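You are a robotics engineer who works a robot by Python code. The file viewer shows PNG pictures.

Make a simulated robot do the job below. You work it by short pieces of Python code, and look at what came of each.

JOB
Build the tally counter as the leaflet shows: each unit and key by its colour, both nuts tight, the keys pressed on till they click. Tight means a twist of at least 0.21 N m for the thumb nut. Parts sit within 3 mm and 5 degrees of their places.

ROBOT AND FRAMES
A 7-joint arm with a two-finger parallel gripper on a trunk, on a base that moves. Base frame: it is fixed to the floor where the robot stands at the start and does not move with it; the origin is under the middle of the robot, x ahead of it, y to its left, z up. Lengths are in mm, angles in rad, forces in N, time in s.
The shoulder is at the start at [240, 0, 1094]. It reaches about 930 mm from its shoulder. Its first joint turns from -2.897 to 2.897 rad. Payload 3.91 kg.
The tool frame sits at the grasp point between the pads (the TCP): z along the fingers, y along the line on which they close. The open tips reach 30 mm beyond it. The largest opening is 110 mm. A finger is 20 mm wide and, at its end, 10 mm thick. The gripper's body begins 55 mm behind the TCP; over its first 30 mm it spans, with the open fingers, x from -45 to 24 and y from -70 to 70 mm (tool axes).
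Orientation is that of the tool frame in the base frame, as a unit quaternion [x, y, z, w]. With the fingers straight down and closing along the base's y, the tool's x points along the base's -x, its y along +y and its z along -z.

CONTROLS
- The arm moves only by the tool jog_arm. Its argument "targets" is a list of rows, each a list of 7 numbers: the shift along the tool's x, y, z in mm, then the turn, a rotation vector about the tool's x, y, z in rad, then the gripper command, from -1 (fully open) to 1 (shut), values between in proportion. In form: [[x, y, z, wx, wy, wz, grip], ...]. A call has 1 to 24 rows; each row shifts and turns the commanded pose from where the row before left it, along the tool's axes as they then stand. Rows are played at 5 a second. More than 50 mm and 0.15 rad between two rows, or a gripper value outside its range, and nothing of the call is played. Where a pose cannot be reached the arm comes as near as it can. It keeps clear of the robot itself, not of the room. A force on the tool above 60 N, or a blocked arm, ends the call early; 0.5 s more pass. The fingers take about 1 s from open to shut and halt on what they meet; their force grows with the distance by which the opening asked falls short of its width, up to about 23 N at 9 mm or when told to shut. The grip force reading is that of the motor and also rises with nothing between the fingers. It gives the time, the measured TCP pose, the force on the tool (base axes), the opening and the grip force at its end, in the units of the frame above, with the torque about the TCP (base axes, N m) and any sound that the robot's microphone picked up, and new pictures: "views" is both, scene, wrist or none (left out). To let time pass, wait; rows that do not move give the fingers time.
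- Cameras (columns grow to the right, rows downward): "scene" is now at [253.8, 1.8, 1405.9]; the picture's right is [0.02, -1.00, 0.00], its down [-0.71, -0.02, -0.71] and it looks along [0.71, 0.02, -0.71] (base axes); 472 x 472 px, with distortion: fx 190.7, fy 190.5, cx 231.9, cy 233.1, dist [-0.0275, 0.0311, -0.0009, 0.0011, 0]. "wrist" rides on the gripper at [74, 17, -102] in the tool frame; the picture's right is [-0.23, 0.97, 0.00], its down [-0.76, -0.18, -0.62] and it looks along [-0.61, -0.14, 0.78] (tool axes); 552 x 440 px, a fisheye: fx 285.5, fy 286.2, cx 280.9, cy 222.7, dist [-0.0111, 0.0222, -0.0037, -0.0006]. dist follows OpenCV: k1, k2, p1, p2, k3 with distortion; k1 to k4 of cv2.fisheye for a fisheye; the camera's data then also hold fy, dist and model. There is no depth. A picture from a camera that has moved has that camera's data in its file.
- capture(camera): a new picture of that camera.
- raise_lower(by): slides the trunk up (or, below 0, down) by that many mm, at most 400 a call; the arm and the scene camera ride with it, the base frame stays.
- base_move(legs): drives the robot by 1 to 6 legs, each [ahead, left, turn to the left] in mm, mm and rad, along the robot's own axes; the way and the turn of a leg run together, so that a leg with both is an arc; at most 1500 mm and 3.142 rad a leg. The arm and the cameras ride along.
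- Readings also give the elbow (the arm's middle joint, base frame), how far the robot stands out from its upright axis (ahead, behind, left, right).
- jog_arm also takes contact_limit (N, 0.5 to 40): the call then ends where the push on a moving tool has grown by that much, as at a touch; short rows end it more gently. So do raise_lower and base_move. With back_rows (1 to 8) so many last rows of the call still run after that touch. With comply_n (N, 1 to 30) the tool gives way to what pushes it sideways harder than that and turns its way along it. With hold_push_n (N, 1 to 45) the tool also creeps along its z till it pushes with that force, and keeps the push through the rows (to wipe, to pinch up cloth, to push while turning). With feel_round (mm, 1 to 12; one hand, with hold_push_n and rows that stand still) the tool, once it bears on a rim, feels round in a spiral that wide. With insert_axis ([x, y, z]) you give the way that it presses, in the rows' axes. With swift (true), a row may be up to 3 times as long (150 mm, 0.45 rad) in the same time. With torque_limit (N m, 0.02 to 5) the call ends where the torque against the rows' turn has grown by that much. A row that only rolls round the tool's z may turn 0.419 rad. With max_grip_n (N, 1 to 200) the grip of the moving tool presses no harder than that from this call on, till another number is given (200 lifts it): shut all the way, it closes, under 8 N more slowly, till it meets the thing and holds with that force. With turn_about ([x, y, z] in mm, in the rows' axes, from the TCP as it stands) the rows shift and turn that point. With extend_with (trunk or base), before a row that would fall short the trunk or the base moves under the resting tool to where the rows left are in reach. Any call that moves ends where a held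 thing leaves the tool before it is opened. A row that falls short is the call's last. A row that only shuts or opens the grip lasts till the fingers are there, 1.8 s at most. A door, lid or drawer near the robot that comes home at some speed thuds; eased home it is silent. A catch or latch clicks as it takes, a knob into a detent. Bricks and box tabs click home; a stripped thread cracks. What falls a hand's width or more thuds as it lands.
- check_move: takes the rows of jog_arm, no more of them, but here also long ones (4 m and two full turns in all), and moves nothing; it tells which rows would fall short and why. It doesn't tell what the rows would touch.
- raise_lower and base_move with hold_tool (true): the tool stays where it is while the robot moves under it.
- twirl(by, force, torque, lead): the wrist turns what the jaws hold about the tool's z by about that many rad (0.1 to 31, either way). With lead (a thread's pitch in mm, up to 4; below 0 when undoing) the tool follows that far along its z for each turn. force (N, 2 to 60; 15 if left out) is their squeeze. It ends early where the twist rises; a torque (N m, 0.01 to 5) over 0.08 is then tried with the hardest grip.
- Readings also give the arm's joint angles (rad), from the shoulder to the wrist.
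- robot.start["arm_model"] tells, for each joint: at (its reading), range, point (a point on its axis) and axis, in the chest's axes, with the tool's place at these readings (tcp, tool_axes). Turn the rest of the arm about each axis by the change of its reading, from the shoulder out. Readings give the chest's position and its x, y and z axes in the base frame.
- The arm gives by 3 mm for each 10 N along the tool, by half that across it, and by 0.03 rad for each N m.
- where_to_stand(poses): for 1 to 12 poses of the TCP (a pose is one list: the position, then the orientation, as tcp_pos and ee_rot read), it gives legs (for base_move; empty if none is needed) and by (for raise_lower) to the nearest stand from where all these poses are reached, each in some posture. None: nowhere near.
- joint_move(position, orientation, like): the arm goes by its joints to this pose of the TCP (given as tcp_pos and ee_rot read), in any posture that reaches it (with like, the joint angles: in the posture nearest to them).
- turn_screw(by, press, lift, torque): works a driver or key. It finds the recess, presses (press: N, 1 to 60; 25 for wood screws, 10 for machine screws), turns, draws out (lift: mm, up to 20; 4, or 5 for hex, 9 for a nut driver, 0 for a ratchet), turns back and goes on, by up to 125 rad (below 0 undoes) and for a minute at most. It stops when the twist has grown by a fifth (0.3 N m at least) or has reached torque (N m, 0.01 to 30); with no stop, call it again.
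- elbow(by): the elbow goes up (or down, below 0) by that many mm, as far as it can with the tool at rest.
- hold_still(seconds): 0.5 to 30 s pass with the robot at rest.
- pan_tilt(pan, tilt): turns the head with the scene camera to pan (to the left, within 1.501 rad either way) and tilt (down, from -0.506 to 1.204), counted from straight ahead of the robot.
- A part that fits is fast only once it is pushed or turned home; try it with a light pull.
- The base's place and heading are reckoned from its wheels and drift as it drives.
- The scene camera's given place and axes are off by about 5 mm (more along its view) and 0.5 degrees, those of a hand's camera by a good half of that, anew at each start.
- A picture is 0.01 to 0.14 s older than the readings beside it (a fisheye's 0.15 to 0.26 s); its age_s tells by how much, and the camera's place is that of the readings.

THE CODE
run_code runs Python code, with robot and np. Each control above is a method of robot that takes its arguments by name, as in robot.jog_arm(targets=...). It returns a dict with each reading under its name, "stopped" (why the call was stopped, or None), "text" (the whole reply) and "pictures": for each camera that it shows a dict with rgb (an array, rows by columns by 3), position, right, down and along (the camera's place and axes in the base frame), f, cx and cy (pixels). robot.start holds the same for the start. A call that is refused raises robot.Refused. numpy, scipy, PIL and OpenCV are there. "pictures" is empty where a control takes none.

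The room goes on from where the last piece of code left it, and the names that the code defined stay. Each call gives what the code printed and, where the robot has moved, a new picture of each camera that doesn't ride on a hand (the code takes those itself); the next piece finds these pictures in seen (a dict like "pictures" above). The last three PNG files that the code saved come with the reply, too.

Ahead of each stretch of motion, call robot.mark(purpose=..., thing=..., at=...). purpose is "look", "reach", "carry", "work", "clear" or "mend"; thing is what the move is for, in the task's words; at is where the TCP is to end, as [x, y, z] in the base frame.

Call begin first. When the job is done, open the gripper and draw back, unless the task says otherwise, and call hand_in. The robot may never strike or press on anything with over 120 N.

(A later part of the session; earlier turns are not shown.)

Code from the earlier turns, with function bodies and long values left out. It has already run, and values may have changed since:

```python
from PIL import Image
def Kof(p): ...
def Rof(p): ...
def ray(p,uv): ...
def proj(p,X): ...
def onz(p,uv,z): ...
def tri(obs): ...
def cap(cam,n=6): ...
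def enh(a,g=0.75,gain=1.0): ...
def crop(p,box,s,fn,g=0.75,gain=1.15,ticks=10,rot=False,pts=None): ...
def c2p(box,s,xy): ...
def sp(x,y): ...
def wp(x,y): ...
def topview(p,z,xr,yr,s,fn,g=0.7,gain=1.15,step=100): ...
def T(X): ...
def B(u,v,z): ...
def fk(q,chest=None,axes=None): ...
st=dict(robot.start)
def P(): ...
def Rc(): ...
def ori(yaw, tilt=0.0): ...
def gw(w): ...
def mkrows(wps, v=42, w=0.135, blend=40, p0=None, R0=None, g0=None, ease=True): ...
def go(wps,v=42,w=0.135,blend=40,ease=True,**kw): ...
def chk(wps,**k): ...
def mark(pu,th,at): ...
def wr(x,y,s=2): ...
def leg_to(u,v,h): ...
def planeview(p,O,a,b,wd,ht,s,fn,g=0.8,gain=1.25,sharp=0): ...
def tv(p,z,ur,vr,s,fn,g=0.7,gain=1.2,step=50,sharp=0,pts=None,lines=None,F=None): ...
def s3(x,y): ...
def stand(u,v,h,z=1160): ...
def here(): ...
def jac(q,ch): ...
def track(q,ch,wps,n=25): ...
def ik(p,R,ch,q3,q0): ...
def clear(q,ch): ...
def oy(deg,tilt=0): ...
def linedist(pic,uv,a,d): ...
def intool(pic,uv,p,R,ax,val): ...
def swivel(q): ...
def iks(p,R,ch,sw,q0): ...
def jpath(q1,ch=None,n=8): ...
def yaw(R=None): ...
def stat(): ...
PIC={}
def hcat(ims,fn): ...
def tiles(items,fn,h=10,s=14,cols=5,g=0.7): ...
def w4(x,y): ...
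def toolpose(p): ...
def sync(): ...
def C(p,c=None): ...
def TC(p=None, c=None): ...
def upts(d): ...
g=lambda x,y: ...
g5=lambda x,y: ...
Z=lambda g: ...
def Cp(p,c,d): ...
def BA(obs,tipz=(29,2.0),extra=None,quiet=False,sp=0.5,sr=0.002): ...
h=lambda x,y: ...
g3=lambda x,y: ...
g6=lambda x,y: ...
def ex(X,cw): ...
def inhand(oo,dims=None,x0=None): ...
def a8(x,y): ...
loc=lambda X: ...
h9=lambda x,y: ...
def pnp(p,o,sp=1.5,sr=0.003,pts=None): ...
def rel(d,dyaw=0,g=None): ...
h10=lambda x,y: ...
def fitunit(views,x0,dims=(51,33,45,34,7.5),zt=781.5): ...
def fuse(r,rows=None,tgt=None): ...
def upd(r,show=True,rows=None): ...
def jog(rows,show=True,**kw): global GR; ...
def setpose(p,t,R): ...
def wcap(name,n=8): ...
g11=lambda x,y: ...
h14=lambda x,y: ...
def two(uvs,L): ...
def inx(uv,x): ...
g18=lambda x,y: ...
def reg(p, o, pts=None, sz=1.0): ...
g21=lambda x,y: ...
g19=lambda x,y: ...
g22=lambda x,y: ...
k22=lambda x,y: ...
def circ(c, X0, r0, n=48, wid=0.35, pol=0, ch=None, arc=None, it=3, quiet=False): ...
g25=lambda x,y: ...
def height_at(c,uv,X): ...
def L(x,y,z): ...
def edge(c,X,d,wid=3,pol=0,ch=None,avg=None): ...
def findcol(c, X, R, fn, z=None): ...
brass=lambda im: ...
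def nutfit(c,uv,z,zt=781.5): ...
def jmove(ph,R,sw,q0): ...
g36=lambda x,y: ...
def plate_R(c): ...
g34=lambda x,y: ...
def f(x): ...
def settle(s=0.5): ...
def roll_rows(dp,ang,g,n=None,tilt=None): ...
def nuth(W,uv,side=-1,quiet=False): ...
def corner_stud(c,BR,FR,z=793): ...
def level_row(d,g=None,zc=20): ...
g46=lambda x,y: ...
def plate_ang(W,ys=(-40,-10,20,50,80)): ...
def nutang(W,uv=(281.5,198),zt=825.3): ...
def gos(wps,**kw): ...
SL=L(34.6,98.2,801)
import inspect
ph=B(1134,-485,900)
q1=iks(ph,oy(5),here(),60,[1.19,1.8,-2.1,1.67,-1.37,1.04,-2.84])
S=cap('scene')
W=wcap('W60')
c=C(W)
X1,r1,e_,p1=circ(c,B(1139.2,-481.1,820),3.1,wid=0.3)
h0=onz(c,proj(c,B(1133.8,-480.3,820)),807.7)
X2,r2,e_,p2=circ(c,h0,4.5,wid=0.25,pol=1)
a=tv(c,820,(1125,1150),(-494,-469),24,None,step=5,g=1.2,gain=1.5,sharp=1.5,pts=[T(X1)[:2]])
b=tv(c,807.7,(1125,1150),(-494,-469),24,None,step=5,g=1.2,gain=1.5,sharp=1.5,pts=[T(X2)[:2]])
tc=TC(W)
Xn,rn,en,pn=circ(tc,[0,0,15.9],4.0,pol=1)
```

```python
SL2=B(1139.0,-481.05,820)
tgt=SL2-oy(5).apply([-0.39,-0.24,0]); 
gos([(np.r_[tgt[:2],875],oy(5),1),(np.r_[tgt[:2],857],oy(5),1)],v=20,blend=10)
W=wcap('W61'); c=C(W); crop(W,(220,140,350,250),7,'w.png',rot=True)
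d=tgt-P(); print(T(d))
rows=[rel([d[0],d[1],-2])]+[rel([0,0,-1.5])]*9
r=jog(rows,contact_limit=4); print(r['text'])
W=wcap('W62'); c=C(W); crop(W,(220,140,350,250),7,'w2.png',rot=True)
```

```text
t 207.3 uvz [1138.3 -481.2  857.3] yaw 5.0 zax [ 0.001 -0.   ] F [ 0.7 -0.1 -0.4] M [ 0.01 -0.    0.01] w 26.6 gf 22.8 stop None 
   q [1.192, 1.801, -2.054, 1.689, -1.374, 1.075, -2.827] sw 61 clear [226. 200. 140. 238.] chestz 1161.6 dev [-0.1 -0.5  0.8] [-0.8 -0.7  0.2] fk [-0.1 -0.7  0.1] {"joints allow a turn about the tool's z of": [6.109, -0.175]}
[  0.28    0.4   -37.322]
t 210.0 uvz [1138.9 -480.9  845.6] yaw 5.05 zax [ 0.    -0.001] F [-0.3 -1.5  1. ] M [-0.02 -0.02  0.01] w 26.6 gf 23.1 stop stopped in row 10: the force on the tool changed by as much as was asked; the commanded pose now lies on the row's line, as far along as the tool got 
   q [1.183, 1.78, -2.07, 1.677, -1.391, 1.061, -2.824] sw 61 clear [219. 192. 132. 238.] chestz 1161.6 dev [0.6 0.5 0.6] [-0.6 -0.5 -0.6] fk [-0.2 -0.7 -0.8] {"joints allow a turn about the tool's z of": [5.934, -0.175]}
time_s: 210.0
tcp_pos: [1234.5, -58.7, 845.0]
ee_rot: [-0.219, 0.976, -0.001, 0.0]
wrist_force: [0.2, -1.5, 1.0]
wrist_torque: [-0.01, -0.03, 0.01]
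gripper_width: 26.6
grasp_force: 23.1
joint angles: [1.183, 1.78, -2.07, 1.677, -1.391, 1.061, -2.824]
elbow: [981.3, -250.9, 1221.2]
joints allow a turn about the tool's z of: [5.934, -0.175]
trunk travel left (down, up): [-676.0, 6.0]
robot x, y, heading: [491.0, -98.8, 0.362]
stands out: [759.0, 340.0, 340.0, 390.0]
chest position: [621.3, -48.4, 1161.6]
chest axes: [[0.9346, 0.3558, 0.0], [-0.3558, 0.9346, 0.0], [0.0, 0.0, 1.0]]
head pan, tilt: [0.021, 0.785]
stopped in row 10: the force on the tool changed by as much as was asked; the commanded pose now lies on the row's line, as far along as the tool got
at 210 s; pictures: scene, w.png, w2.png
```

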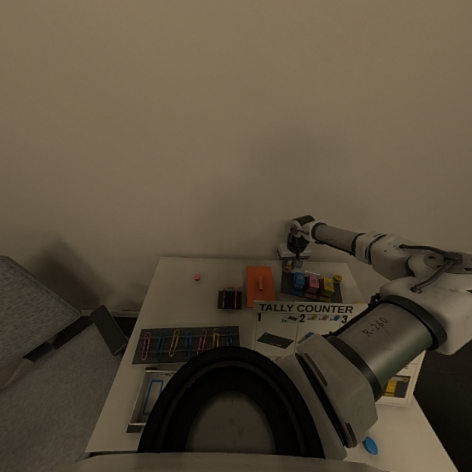

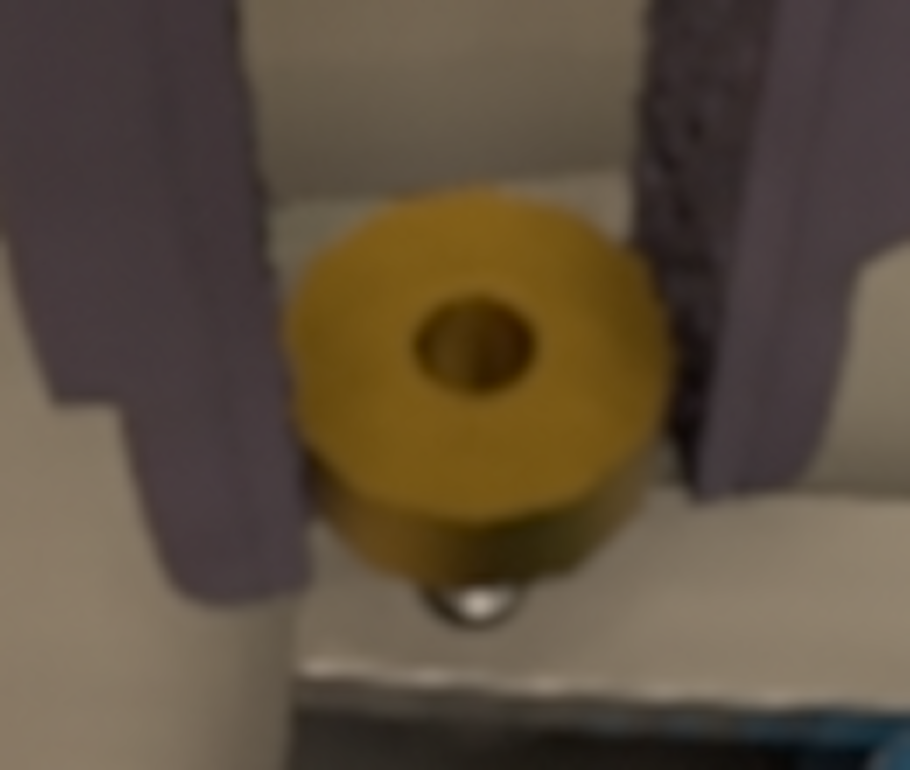

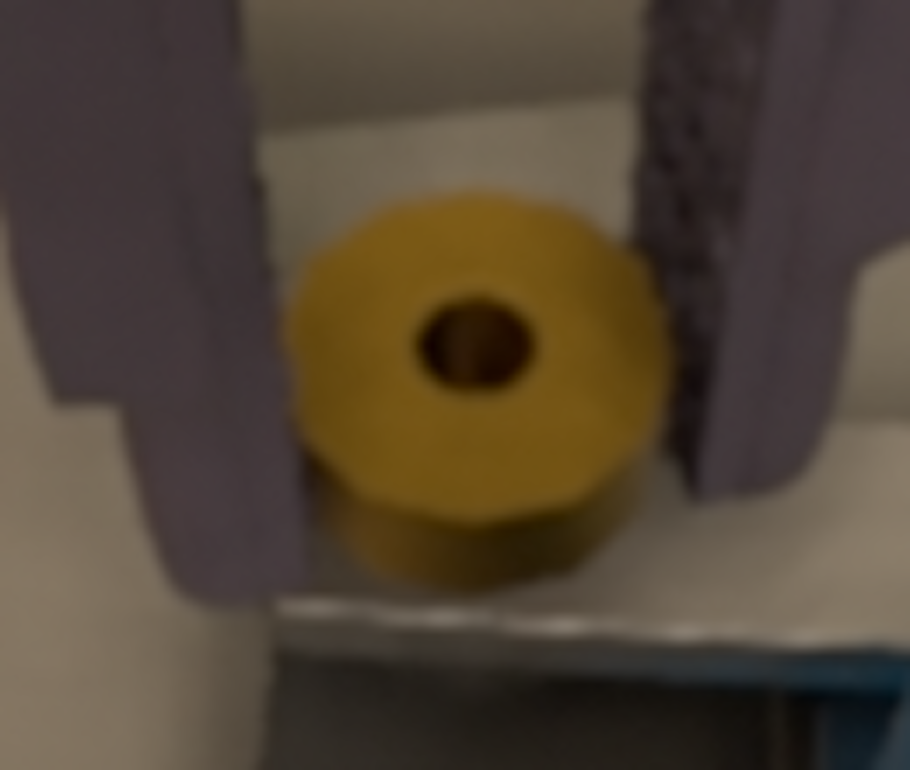

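```python
mark('work','second thumb nut',np.r_[P()[:2],841])
r=jog([[0,0,0,0,0,-0.10,1],Z(1)],hold_push_n=5)
r=upd(robot.twirl(by=2.09,lead=1.25,torque=0.08,force=12)); print(r['text']); GR=gw(st['gripper_width'])
W=wcap('W63'); c=C(W); crop(W,(0,0,552,440),2,'w.png',rot=True)
```

```text
t 210.7 uvz [1137.4 -481.   845.2] yaw 10.1 zax [ 0.004 -0.   ] F [-0.8 -0.4  6.7] M [ 0.03  0.03 -0.31] w 26.6 gf 22.4 stop None 
   q [1.187, 1.775, -2.066, 1.679, -1.4, 1.063, -2.909] sw 62 clear [218. 191. 131. 238.] chestz 1161.5 dev [-0.3  0.2  0.3] [ 0.3 -0.2 -0.3] fk [ 0.9 -1.2 -0.8] {"joints allow a turn about the tool's z of": [6.109, 0.0]}
t 220.3 uvz [1138.7 -480.4  843.8] yaw -108.44 zax [-0.002  0.002] F [ 0.6 -0.3 -0.1] M [-0.02  0.03  0.  ] w 41.8 gf 0.1 stop None 
   q [1.155, 1.826, -2.124, 1.676, -1.332, 1.009, -0.862] sw 57 clear [226. 202. 142. 239.] chestz 1160.3 dev [-0.   1.2  0.2] [ 0.  -1.2 -0.2] fk [ 0.3  0.1 -0.1] {'mean force': [0.39, -0.47, 0.5], 'fingers rolled': 2.094, 'strokes': 3}
time_s: 220.3
tcp_pos: [1235.0, -58.8, 843.6]
ee_rot: [0.696, 0.718, 0.0, -0.001]
wrist_force: [0.7, -0.1, -0.1]
mean force: [0.39, -0.47, 0.5]
wrist_torque: [-0.03, 0.02, 0.0]
gripper_width: 41.8
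grasp_force: 0.1
joint angles: [1.155, 1.826, -2.124, 1.676, -1.332, 1.009, -0.862]
elbow: [981.8, -242.1, 1235.4]
trunk travel left (down, up): [-676.0, 6.0]
robot x, y, heading: [491.0, -98.8, 0.362]
stands out: [773.0, 340.0, 340.0, 384.0]
chest position: [621.5, -47.6, 1160.3]
chest axes: [[0.9345, 0.3558, -0.0001], [-0.3558, 0.9345, -0.0001], [0.0001, 0.0001, 1.0]]
head pan, tilt: [0.021, 0.785]
fingers rolled: 2.094
strokes: 3
at 220 s; pictures: scene, w.png
```

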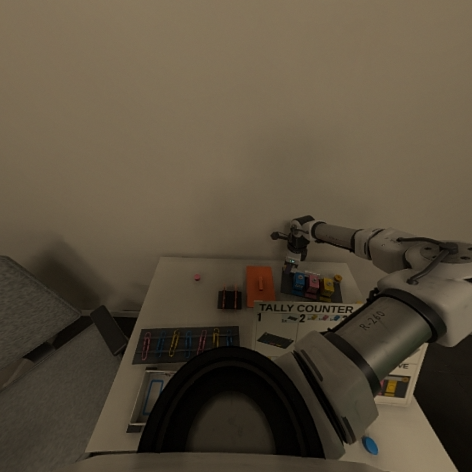

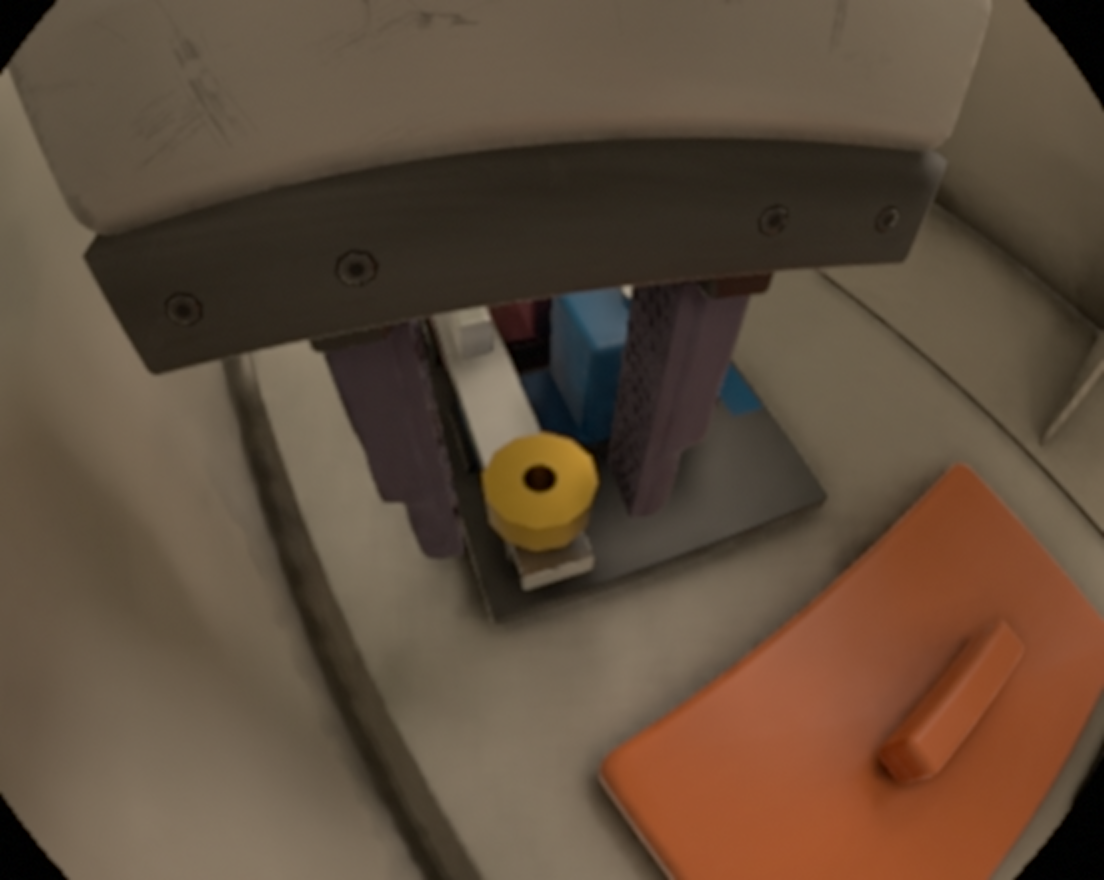

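```python
tc=TC(W); print(circ(tc,[0,0,15.9],4.0,pol=1)[:3])
g=GR
r=jog(roll_rows(0,-2.05,g))
r=upd(robot.twirl(by=20.9,lead=1.25,torque=0.08,force=12)); print(r['text']); GR=gw(st['gripper_width'])
W=wcap('W64'); c=C(W); crop(W,(0,0,552,440),2,'w.png',rot=True)
```

```text
(array([-0.456, -0.226, 15.9  ]), np.float64(4.0177509786740595), np.float64(0.034880905159550224))
t 221.9 uvz [1138.6 -481.1  844.5] yaw 9.36 zax [-0.001  0.   ] F [-0.7 -0.4  0.2] M [ 0.01  0.02 -0.01] w 41.8 gf 0.1 stop None 
   q [1.21, 1.73, -2.012, 1.677, -1.445, 1.119, -2.892] sw 66 clear [206. 178. 120. 239.] chestz 1160.3 dev [0.1 0.1 0.9] [-0.2 -0.6 -0.4] fk [ 0.6  0.1 -0. ] {"joints allow a turn about the tool's z of": [6.109, 0.0]}
t 280.0 uvz [1133.3 -478.   841.1] yaw -129.47 zax [ 0.007 -0.003] F [-0.3 -0.4  0.7] M [ 0.02 -0.01 -0.01] w 41.7 gf 0.1 stop None 
   q [1.187, 1.789, -2.084, 1.703, -1.403, 1.037, -0.456] sw 61 clear [221. 194. 130. 233.] chestz 1160.3 dev [-1.   0.2  0.2] [ 1.  -0.2 -0.2] fk [ 0.9 -0.2 -0.8] {'mean force': [-0.23, 0.15, 0.41], 'fingers rolled': 12.723, 'strokes': 13}
time_s: 280.0
tcp_pos: [1229.7, -57.2, 840.9]
ee_rot: [0.815, 0.579, 0.004, 0.002]
wrist_force: [-0.1, -0.5, 0.7]
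mean force: [-0.23, 0.15, 0.41]
wrist_torque: [0.02, 0.0, -0.01]
gripper_width: 41.7
grasp_force: 0.1
joint angles: [1.187, 1.789, -2.084, 1.703, -1.403, 1.037, -0.456]
elbow: [976.7, -250.2, 1221.1]
trunk travel left (down, up): [-676.0, 6.0]
robot x, y, heading: [491.0, -98.8, 0.362]
stands out: [790.0, 340.0, 340.0, 391.0]
chest position: [621.5, -47.8, 1160.3]
chest axes: [[0.9346, 0.3558, 0.0], [-0.3558, 0.9346, 0.0], [0.0, 0.0, 1.0]]
head pan, tilt: [0.021, 0.785]
fingers rolled: 12.723
strokes: 13
at 280 s; pictures: scene, w.png
```

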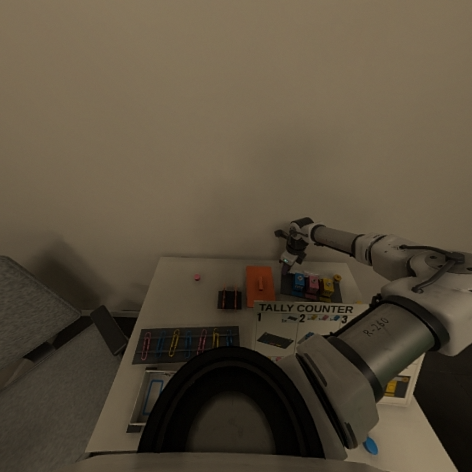

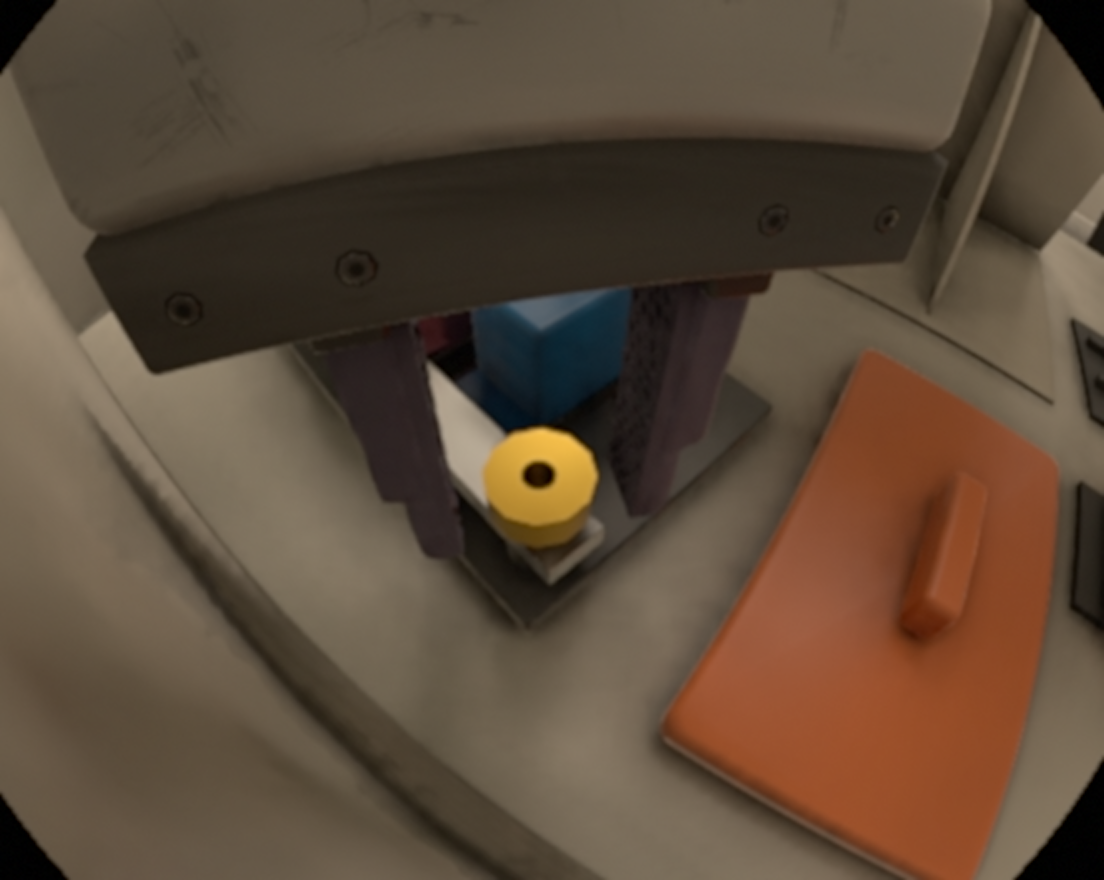

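```python
tc=TC(W); print(circ(tc,[-1.5,0,15.9],4.0,pol=1)[:3])
for zt in (825.3,826.5): 
    try: print(nutang(W,uv=(282,202.5),zt=zt))
    except Exception as e: print(e)
for nm,xy in dict(FL=(771,409),BL=(527,626)).items(): print(nm,T(onz(c,wr(*xy),793)),loc(onz(c,wr(*xy),793)))
c3=C(PIC['W63'])
for nm,xy in dict(FL=(826,494),BL=(494,617)).items(): print(nm,T(onz(c3,wr(*xy),793)),loc(onz(c3,wr(*xy),793)))
print('lid',T(onz(c,wr(664,733),790)),T(onz(c3,wr(599,772),790)))
print('cam',T(c['position']),T(c3['position']))
crop(W,(220,110,350,250),7,'w2.png',rot=True)
```

```text
(array([-1.526, -0.236, 15.9  ]), np.float64(4.021609702560156), np.float64(0.0355421859974685))
([(np.float64(5.0), np.float64(0.084)), (np.float64(4.0), np.float64(0.093))], np.float64(-129.5), array([-1.5, -0.2, 15.8]))
([(np.float64(4.75), np.float64(0.084)), (np.float64(4.5), np.float64(0.092))], np.float64(-129.5), array([-0.7, -0. , 14.6]))
FL [1042.964 -442.652  793.   ] [-64.9 121.8]
BL [1156.075 -465.342  793.   ] [ 50.4 124.7]
FL [1047.872 -443.456  793.   ] [-60.  122.1]
BL [1160.94  -468.014  793.   ] [ 55.7 123.2]
lid [1158.635 -418.978  790.   ] [1159.889 -417.12   790.   ]
cam [1193.533 -431.005  940.297] [1179.046 -415.153  942.664]
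at 280 s; pictures: w2.png
```

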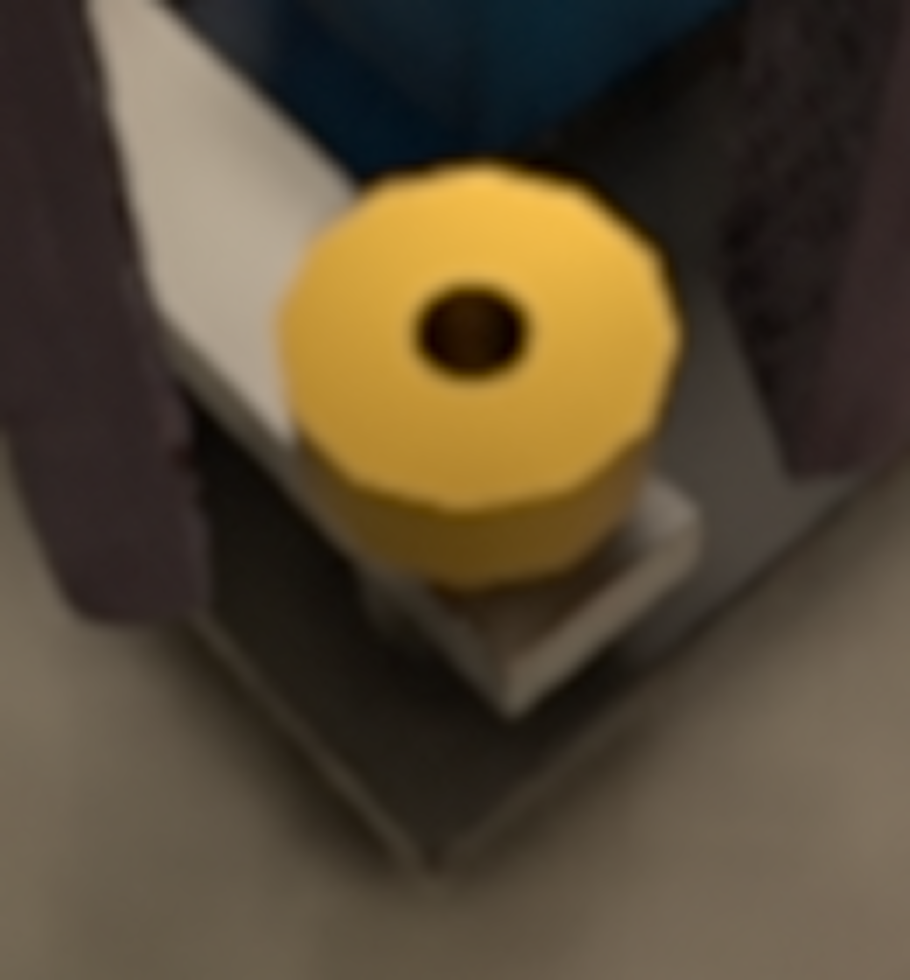

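```python
Xn=circ(c,onz(c,(282,202.5),825.6),4.1,pol=1,wid=0.3)[0]; print(T(Xn))
def stroke_back(pt,yw,g):
    R0=Rc(); p0=P(); R1=oy(yw); rv=(R0.inv()*R1).as_rotvec(); n=int(np.ceil(np.linalg.norm(rv)/0.41))
    d=pt-p0; rows=[level_row(d,g,zc=0)]
    ang=np.radians(yaw()-yw); a1=-0.12; rows[0][5]+=a1
    return rows+roll_rows(0,ang-a1,g)
rows=stroke_back(np.r_[Xn[:2],840.5],-10,GR); print(np.round(rows,3))
r=jog(rows+[Z(GR)])
W=wcap('W65'); c=C(W); crop(W,(220,110,350,250),7,'w2.png',rot=True)
for zt in (825.3,826.5): print(nutang(W,uv=(281.5,200),zt=zt))
c4=C(PIC['W64']); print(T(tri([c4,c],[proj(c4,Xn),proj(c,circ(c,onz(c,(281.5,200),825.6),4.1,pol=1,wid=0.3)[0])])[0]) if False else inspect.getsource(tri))
```

```text
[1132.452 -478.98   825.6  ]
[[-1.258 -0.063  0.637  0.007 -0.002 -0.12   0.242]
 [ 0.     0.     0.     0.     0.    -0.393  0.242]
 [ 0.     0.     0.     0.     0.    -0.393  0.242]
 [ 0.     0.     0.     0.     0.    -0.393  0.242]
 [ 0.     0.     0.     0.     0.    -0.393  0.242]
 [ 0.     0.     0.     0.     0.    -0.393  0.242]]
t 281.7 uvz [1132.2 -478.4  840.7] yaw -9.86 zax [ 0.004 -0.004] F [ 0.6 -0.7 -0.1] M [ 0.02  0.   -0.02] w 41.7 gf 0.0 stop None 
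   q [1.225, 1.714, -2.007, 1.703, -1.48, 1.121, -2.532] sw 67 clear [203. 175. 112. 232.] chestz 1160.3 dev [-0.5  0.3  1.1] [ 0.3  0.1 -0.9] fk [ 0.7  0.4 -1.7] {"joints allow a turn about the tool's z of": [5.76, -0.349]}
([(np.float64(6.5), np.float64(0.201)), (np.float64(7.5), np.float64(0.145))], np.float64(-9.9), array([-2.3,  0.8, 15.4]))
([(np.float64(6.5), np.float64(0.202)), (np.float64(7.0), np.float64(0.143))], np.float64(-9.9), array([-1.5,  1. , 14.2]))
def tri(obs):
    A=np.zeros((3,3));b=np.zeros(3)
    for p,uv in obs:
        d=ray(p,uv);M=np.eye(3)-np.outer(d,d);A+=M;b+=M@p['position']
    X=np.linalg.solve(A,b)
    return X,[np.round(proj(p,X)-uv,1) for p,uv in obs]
at 282 s; pictures: scene, w2.png
```

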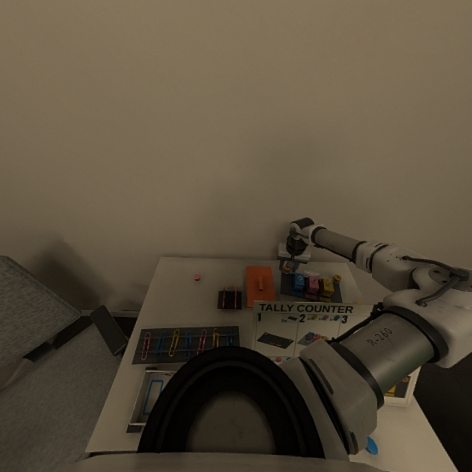

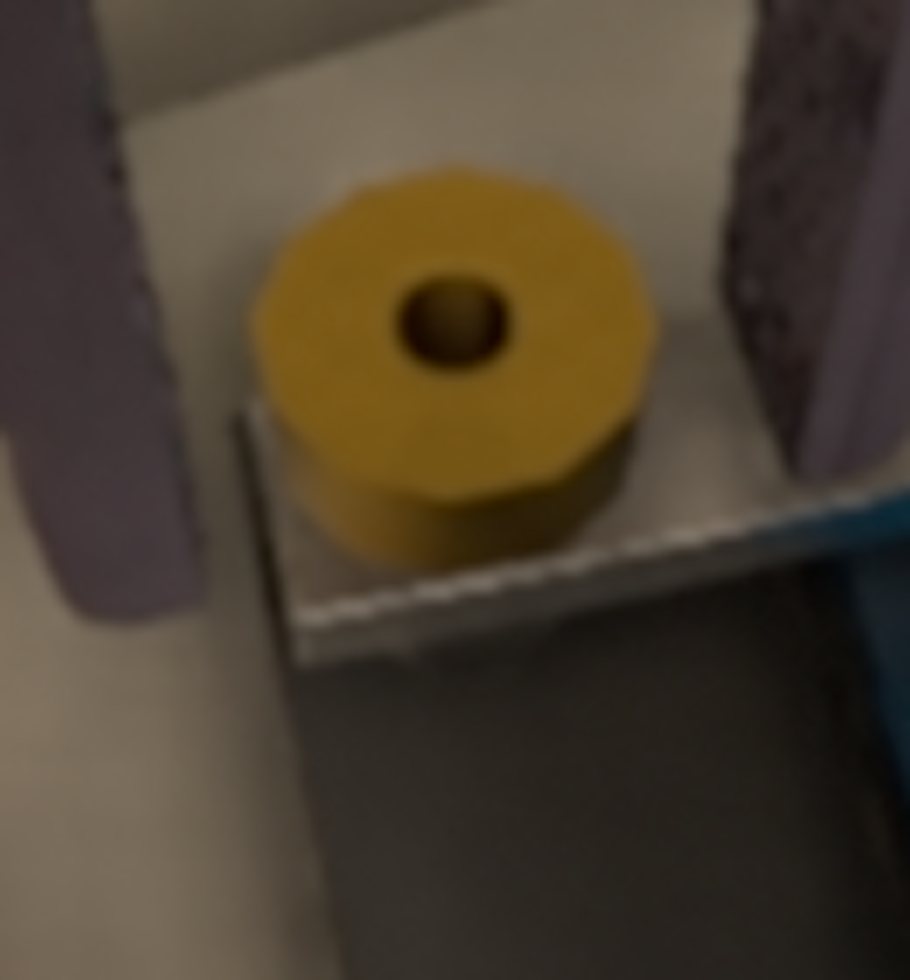

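```python
def hole(W,uv=(282,202)):
    c=C(W); return c,proj(c,circ(c,onz(c,uv,826),4.1,pol=1,wid=0.35)[0])
Xn,res=tri([hole(PIC['W64']),hole(PIC['W65'],(284.5,203.5))]); print(T(Xn),res)
d=np.r_[(Xn-P())[:2],0]; print(T(d))
rows=[level_row(d,GR,zc=0),Z(1)]
r=jog(rows,max_grip_n=200)
r=jog([[0,0,0.05,0,0,np.pi/2/6,1]]*6,torque_limit=0.24); print(r['text'])
```

```text
[1133.427 -477.831  827.401] [array([-0.6, -0.4]), array([-0.6,  0.4])]
[1.242 0.559 0.   ]
t 282.7 uvz [1133.8 -477.7  840.5] yaw -9.81 zax [-0.002  0.001] F [ 0.5 -1.2  0.2] M [ 0.1  -0.01  0.  ] w 26.4 gf 22.9 stop None 
   q [1.22, 1.71, -2.005, 1.691, -1.468, 1.129, -2.545] sw 67 clear [201. 173. 112. 235.] chestz 1160.3 dev [ 0.4  0.3 -0.5] [ 0.6 -0.1 -0.1] fk [ 0.3 -0.  -1.7] {"joints allow a turn about the tool's z of": [5.76, -0.349]}
t 284.4 uvz [1133.9 -478.   840.1] yaw -99.96 zax [-0.     0.003] F [-0.2  0.6 -0.4] M [0.02 0.05 0.05] w 26.4 gf 22.8 stop None 
   q [1.197, 1.761, -2.059, 1.693, -1.415, 1.068, -0.979] sw 63 clear [214. 186. 124. 234.] chestz 1160.3 dev [ 0.1 -0.1 -0.1] [ 0.  -0.2 -0. ] fk [ 0.4  0.1 -1.2] {"joints allow a turn about the tool's z of": [4.189, -1.92]}
time_s: 284.4
tcp_pos: [1229.3, -57.2, 840.1]
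ee_rot: [0.641, 0.768, 0.001, -0.002]
wrist_force: [-0.4, 0.5, -0.4]
wrist_torque: [0.0, 0.05, 0.05]
gripper_width: 26.4
grasp_force: 22.8
joint angles: [1.197, 1.761, -2.059, 1.693, -1.415, 1.068, -0.979]
elbow: [977.6, -256.4, 1213.1]
joints allow a turn about the tool's z of: [4.189, -1.92]
trunk travel left (down, up): [-676.0, 6.0]
robot x, y, heading: [491.0, -98.8, 0.362]
stands out: [764.0, 340.0, 340.0, 393.0]
chest position: [621.5, -47.8, 1160.3]
chest axes: [[0.9346, 0.3558, 0.0], [-0.3558, 0.9346, 0.0], [0.0, 0.0, 1.0]]
head pan, tilt: [0.021, 0.785]
at 284 s; pictures: scene
```

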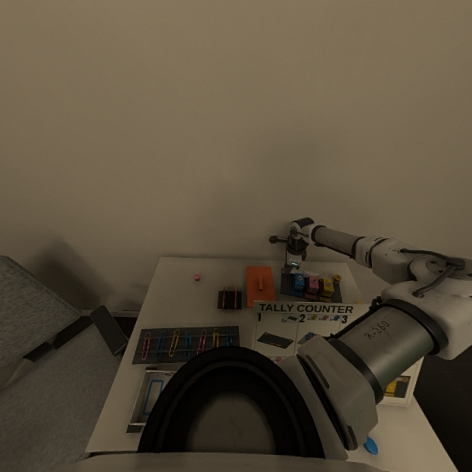

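```python
go_=gw(35)
def stroke(ang=2*np.pi/3,tl=0.2):
    r=jog([Z(go_)]+roll_rows(0,-ang,go_,n=6)+[Z(1)],show=False)
    r=jog([[0,0,1.25*ang/2/np.pi/7,0,0,ang/7,1]]*7,torque_limit=tl)
    return r
r=jog([[0,0,0.05,0,0,np.radians(15),1]],torque_limit=0.2)
for i in range(6):
    r=stroke()
    F=np.array(r['wrist_force'])
    if r['stopped'] or r['wrist_torque'][2]>0.12 or np.linalg.norm(F)>6: print(r['text']); break
W=wcap('W66'); c=C(W); crop(W,(0,0,552,440),2,'w.png',rot=True)
```

```text
t 285.2 uvz [1133.8 -478.   840.2] yaw -114.98 zax [-0.     0.004] F [-1.  -0.6 -0.8] M [-0.05 -0.03 -0.02] w 26.4 gf 23.7 stop None 
   q [1.19, 1.772, -2.072, 1.693, -1.405, 1.058, -0.717] sw 62 clear [216. 189. 126. 234.] chestz 1160.3 dev [-0.5  0.1  0.4] [ 0.1 -0.1 -0.2] fk [ 0.2 -0.2 -1.5] {"joints allow a turn about the tool's z of": [3.84, -2.269]}
t 290.0 uvz [1134.2 -477.8  838.9] yaw -114.78 zax [-0.001  0.003] F [-0.3  0.2  0.4] M [-0.04  0.05 -0.03] w 26.4 gf 23.2 stop None 
   q [1.194, 1.766, -2.066, 1.693, -1.412, 1.061, -0.719] sw 62 clear [215. 187. 125. 234.] chestz 1160.3 dev [-0.1 -0.6  0.1] [ 0.7  0.5 -0. ] fk [ 0.1 -0.5 -0.5] {"joints allow a turn about the tool's z of": [3.84, -2.269]}
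t 294.8 uvz [1133.3 -478.6  837.8] yaw -114.87 zax [-0.002  0.001] F [-0.5 -0.1 -0.3] M [ 0.02 -0.03  0.04] w 26.4 gf 23.0 stop None 
   q [1.194, 1.761, -2.065, 1.693, -1.419, 1.065, -0.712] sw 62 clear [213. 185. 123. 234.] chestz 1160.3 dev [-0.  -0.3  0.1] [-0.2 -0.1 -0.3] fk [ 0.4  0.5 -1.1] {"joints allow a turn about the tool's z of": [3.84, -2.269]}
t 299.5 uvz [1133.3 -478.3  837.6] yaw -115.09 zax [0.001 0.001] F [-3.7  0.7  3. ] M [-0.04 -0.02  0.04] w 26.4 gf 22.7 stop None 
   q [1.194, 1.759, -2.063, 1.693, -1.422, 1.065, -0.71] sw 63 clear [213. 185. 123. 234.] chestz 1160.4 dev [ 0.4  0.6 -0. ] [-0.2 -0.3 -0.1] fk [ 0.8  0.7 -0.5] {"joints allow a turn about the tool's z of": [3.84, -2.269]}
t 305.0 uvz [1133.  -478.3  836.9] yaw -115.01 zax [-0.003  0.003] F [-2.5 -2.4  1.4] M [ 0.02 -0.03  0.06] w 26.4 gf 23.1 stop None 
   q [1.194, 1.758, -2.065, 1.689, -1.417, 1.066, -0.717] sw 63 clear [212. 185. 122. 234.] chestz 1160.3 dev [-0.3 -0.1 -0.1] [-0.7 -0.   0.2] fk [ 0.7 -0.4 -0.9] {"joints allow a turn about the tool's z of": [3.84, -2.269]}
t 308.9 uvz [1133.9 -478.1  836.3] yaw -11.72 zax [0. 0.] F [-0.5 -0.6  0.1] M [ 0.04 -0.06 -0.12] w 26.9 gf 23.4 stop stopped in row 3: the torque grew by the amount asked; the commanded pose is now the measured one 
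   q [1.22, 1.7, -2.005, 1.691, -1.482, 1.127, -2.506] sw 67 clear [198. 170. 109. 235.] chestz 1160.3 dev [0.3 0.2 1.2] [-0.3 -0.2 -1.2] fk [ 0.5  1.1 -1.2] {"joints allow a turn about the tool's z of": [5.76, -0.349]}
time_s: 308.9
tcp_pos: [1229.0, -57.4, 835.1]
ee_rot: [-0.074, 0.997, 0.0, 0.0]
wrist_force: [-0.3, -0.7, 0.1]
wrist_torque: [0.06, -0.04, -0.12]
gripper_width: 26.9
grasp_force: 23.4
joint angles: [1.22, 1.7, -2.005, 1.691, -1.482, 1.127, -2.506]
elbow: [974.6, -261.4, 1192.4]
joints allow a turn about the tool's z of: [5.76, -0.349]
trunk travel left (down, up): [-676.0, 6.0]
robot x, y, heading: [491.0, -98.8, 0.362]
stands out: [755.0, 340.0, 340.0, 397.0]
chest position: [621.5, -47.9, 1160.3]
chest axes: [[0.9346, 0.3557, 0.0], [-0.3557, 0.9346, 0.0001], [0.0001, -0.0001, 1.0]]
head pan, tilt: [0.021, 0.785]
stopped in row 3: the torque grew by the amount asked; the commanded pose is now the measured one
at 309 s; pictures: scene, w.png
```

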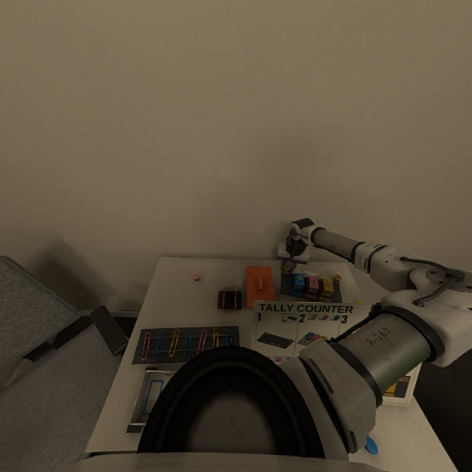

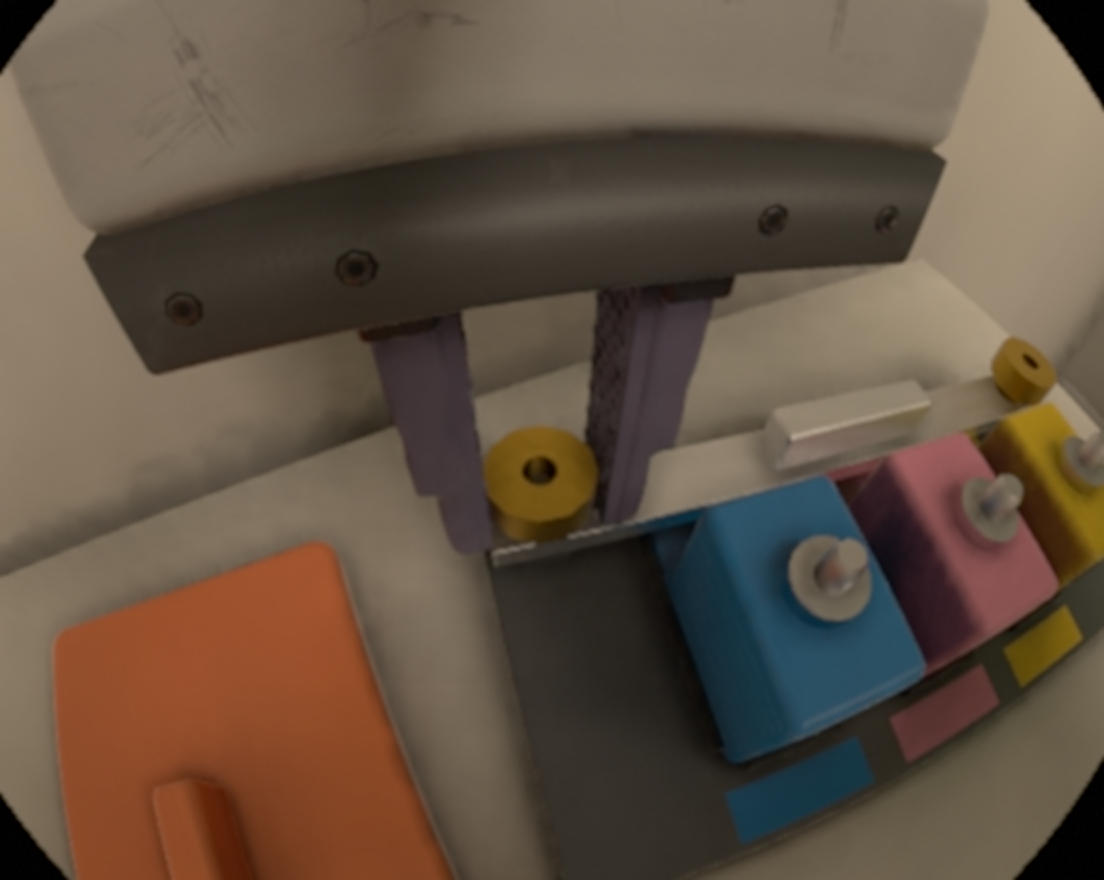

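```python
print(nutang(PIC['W66'],uv=(281.5,204.5)))
r=jog([[0,0,-0.1,0,0,0.07,1]]*6+[Z(1),Z(1)]); 
W=wcap('W67'); print(nutang(W,uv=(281.5,204.5))); crop(W,(220,130,350,250),7,'w2.png',rot=True)
```

```text
([(np.float64(18.0), np.float64(0.193)), (np.float64(2.0), np.float64(0.146))], np.float64(-11.7), array([ 0.6,  0.1, 11. ]))
t 310.6 uvz [1133.9 -478.   836.4] yaw -35.54 zax [-0.001  0.   ] F [-0.6 -0.6  0. ] M [-0.04  0.01  0.1 ] w 26.6 gf 23.7 stop None 
   q [1.215, 1.712, -2.016, 1.689, -1.47, 1.117, -2.094] sw 67 clear [201. 173. 112. 235.] chestz 1160.3 dev [0.2 0.3 0.3] [-0.3 -0.3 -1.1] fk [ 0.8 -0.  -0.7] {'mean force': [0.38, -0.43, -0.24], "joints allow a turn about the tool's z of": [5.236, -0.873]}
([(np.float64(4.0), np.float64(0.12)), (np.float64(2.0), np.float64(0.142))], np.float64(-35.5), array([ 0.7,  0.1, 11.1]))
at 311 s; pictures: scene, w2.png
```

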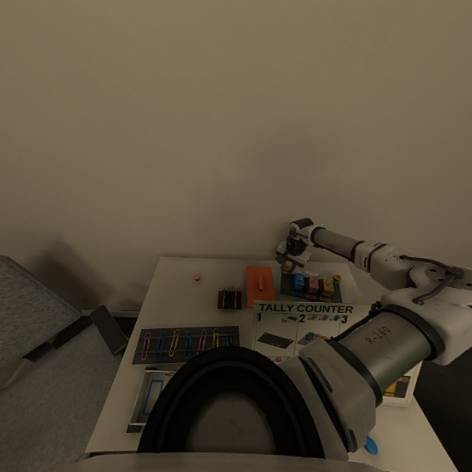

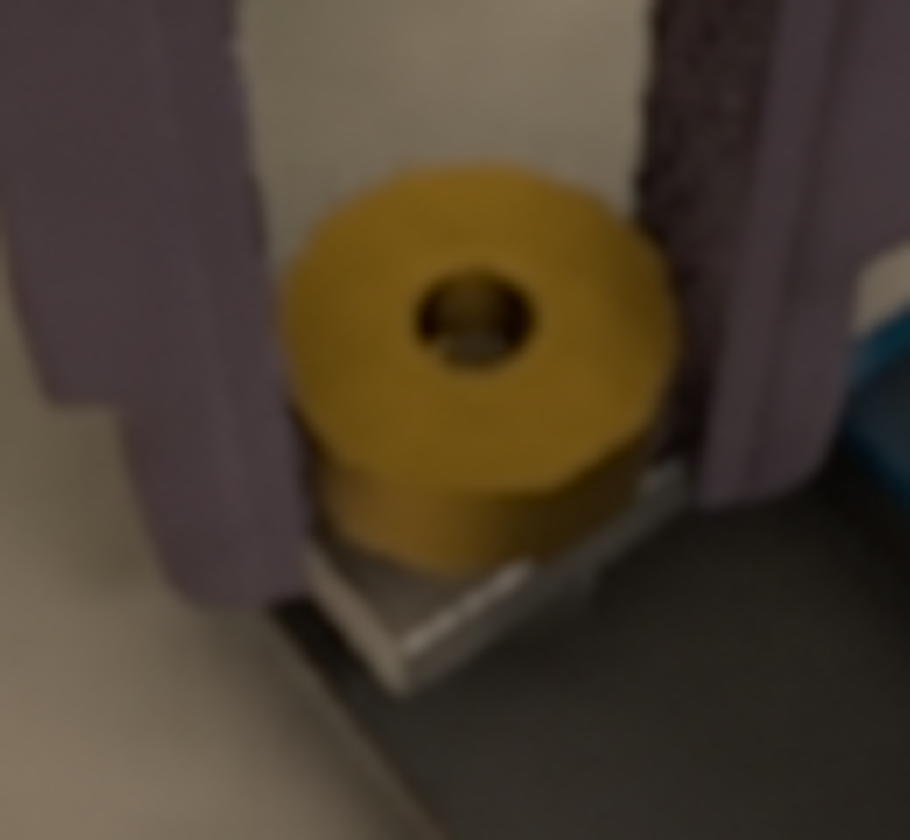

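```python
r=jog([[0,0,-0.1,0,0,0.05,1]]*4+[Z(1),Z(1)]); 
W=wcap('W68'); print(nutang(W,uv=(281.5,204.5))); crop(W,(220,130,350,250),7,'w2.png',rot=True)
print([cap('wrist',1) and None][0])
rr=robot.capture(camera='wrist'); print(rr.keys())
```

```text
t 311.9 uvz [1133.9 -478.   836.6] yaw -46.7 zax [-0.003 -0.   ] F [-0.7 -1.6  1.3] M [-0.12  0.13  0.24] w 26.8 gf 22.8 stop None 
   q [1.211, 1.719, -2.021, 1.691, -1.464, 1.114, -1.902] sw 66 clear [202. 174. 114. 235.] chestz 1160.3 dev [0.6 0.3 0.6] [-0.5 -0.2 -1.1] fk [ 0.5  0.6 -0.3] {'mean force': [0.07, -2.11, -0.84], "joints allow a turn about the tool's z of": [5.061, -1.047]}
([(np.float64(0.25), np.float64(0.158)), (np.float64(0.75), np.float64(0.132))], np.float64(-46.7), array([ 0.3,  0.1, 11.3]))
None
dict_keys(['stopped', 'text', 'taken', 'pictures'])
at 312 s; pictures: scene, w2.png
```

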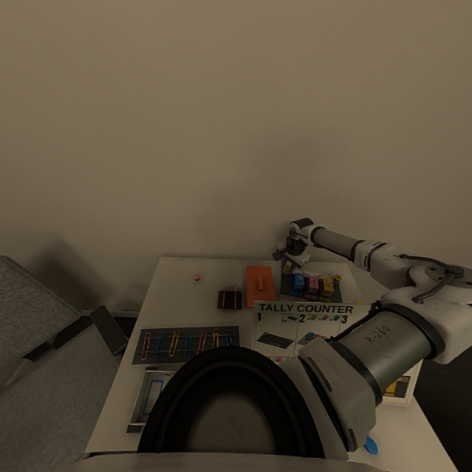

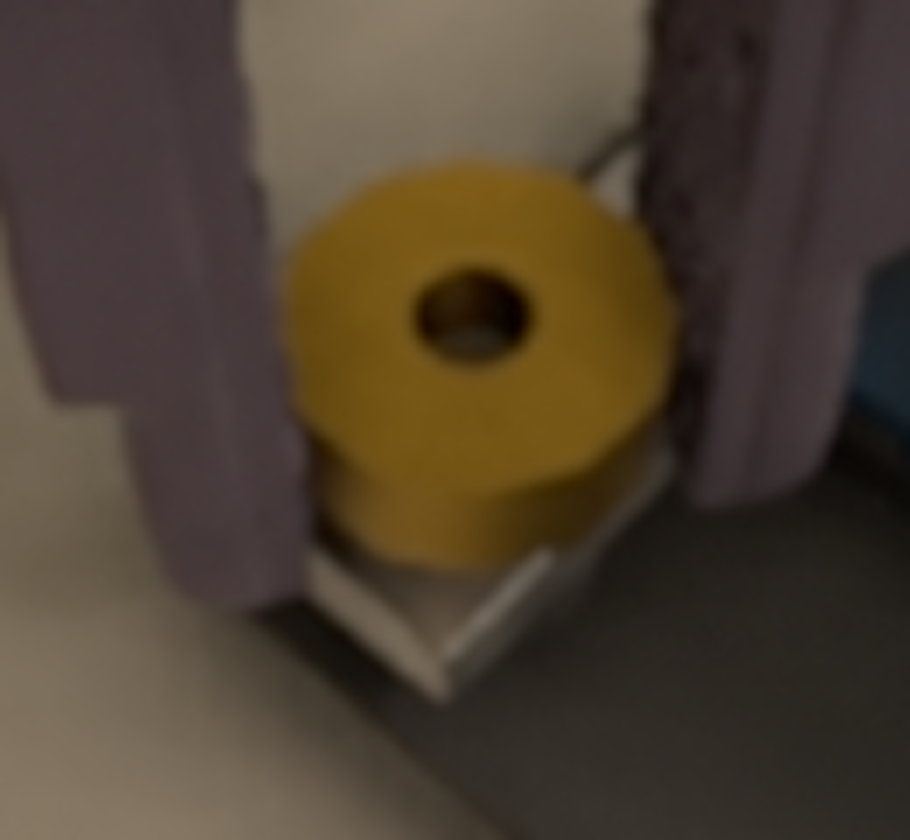

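```python
r=jog([[0,0,-0.05,0,0,0.065,1]]*9+[Z(1),Z(1)]); 
W=wcap('W69'); print(nutang(W,uv=(281.5,204.5))); crop(W,(220,130,350,250),7,'w2.png',rot=True)
crop(W,(0,0,552,440),2,'w.png',rot=True)
```

```text
t 314.6 uvz [1133.9 -478.2  837.4] yaw -80.03 zax [-0.005  0.002] F [ 0.6  0.2 -0.3] M [-0.01  0.1   0.17] w 27.0 gf 22.8 stop None 
   q [1.204, 1.737, -2.039, 1.688, -1.438, 1.094, -1.326] sw 65 clear [207. 179. 118. 235.] chestz 1160.3 dev [ 0.4 -1.   1.4] [-0.2  0.4 -0.3] fk [ 0.5  0.2 -0.5] {'mean force': [-0.29, -0.8, -0.23], "joints allow a turn about the tool's z of": [4.538, -1.571]}
([(np.float64(3.0), np.float64(0.131)), (np.float64(0.0), np.float64(0.187))], np.float64(-80.0), array([ 0.6,  0.1, 12.1]))
at 315 s; pictures: scene, w2.png, w.png
```

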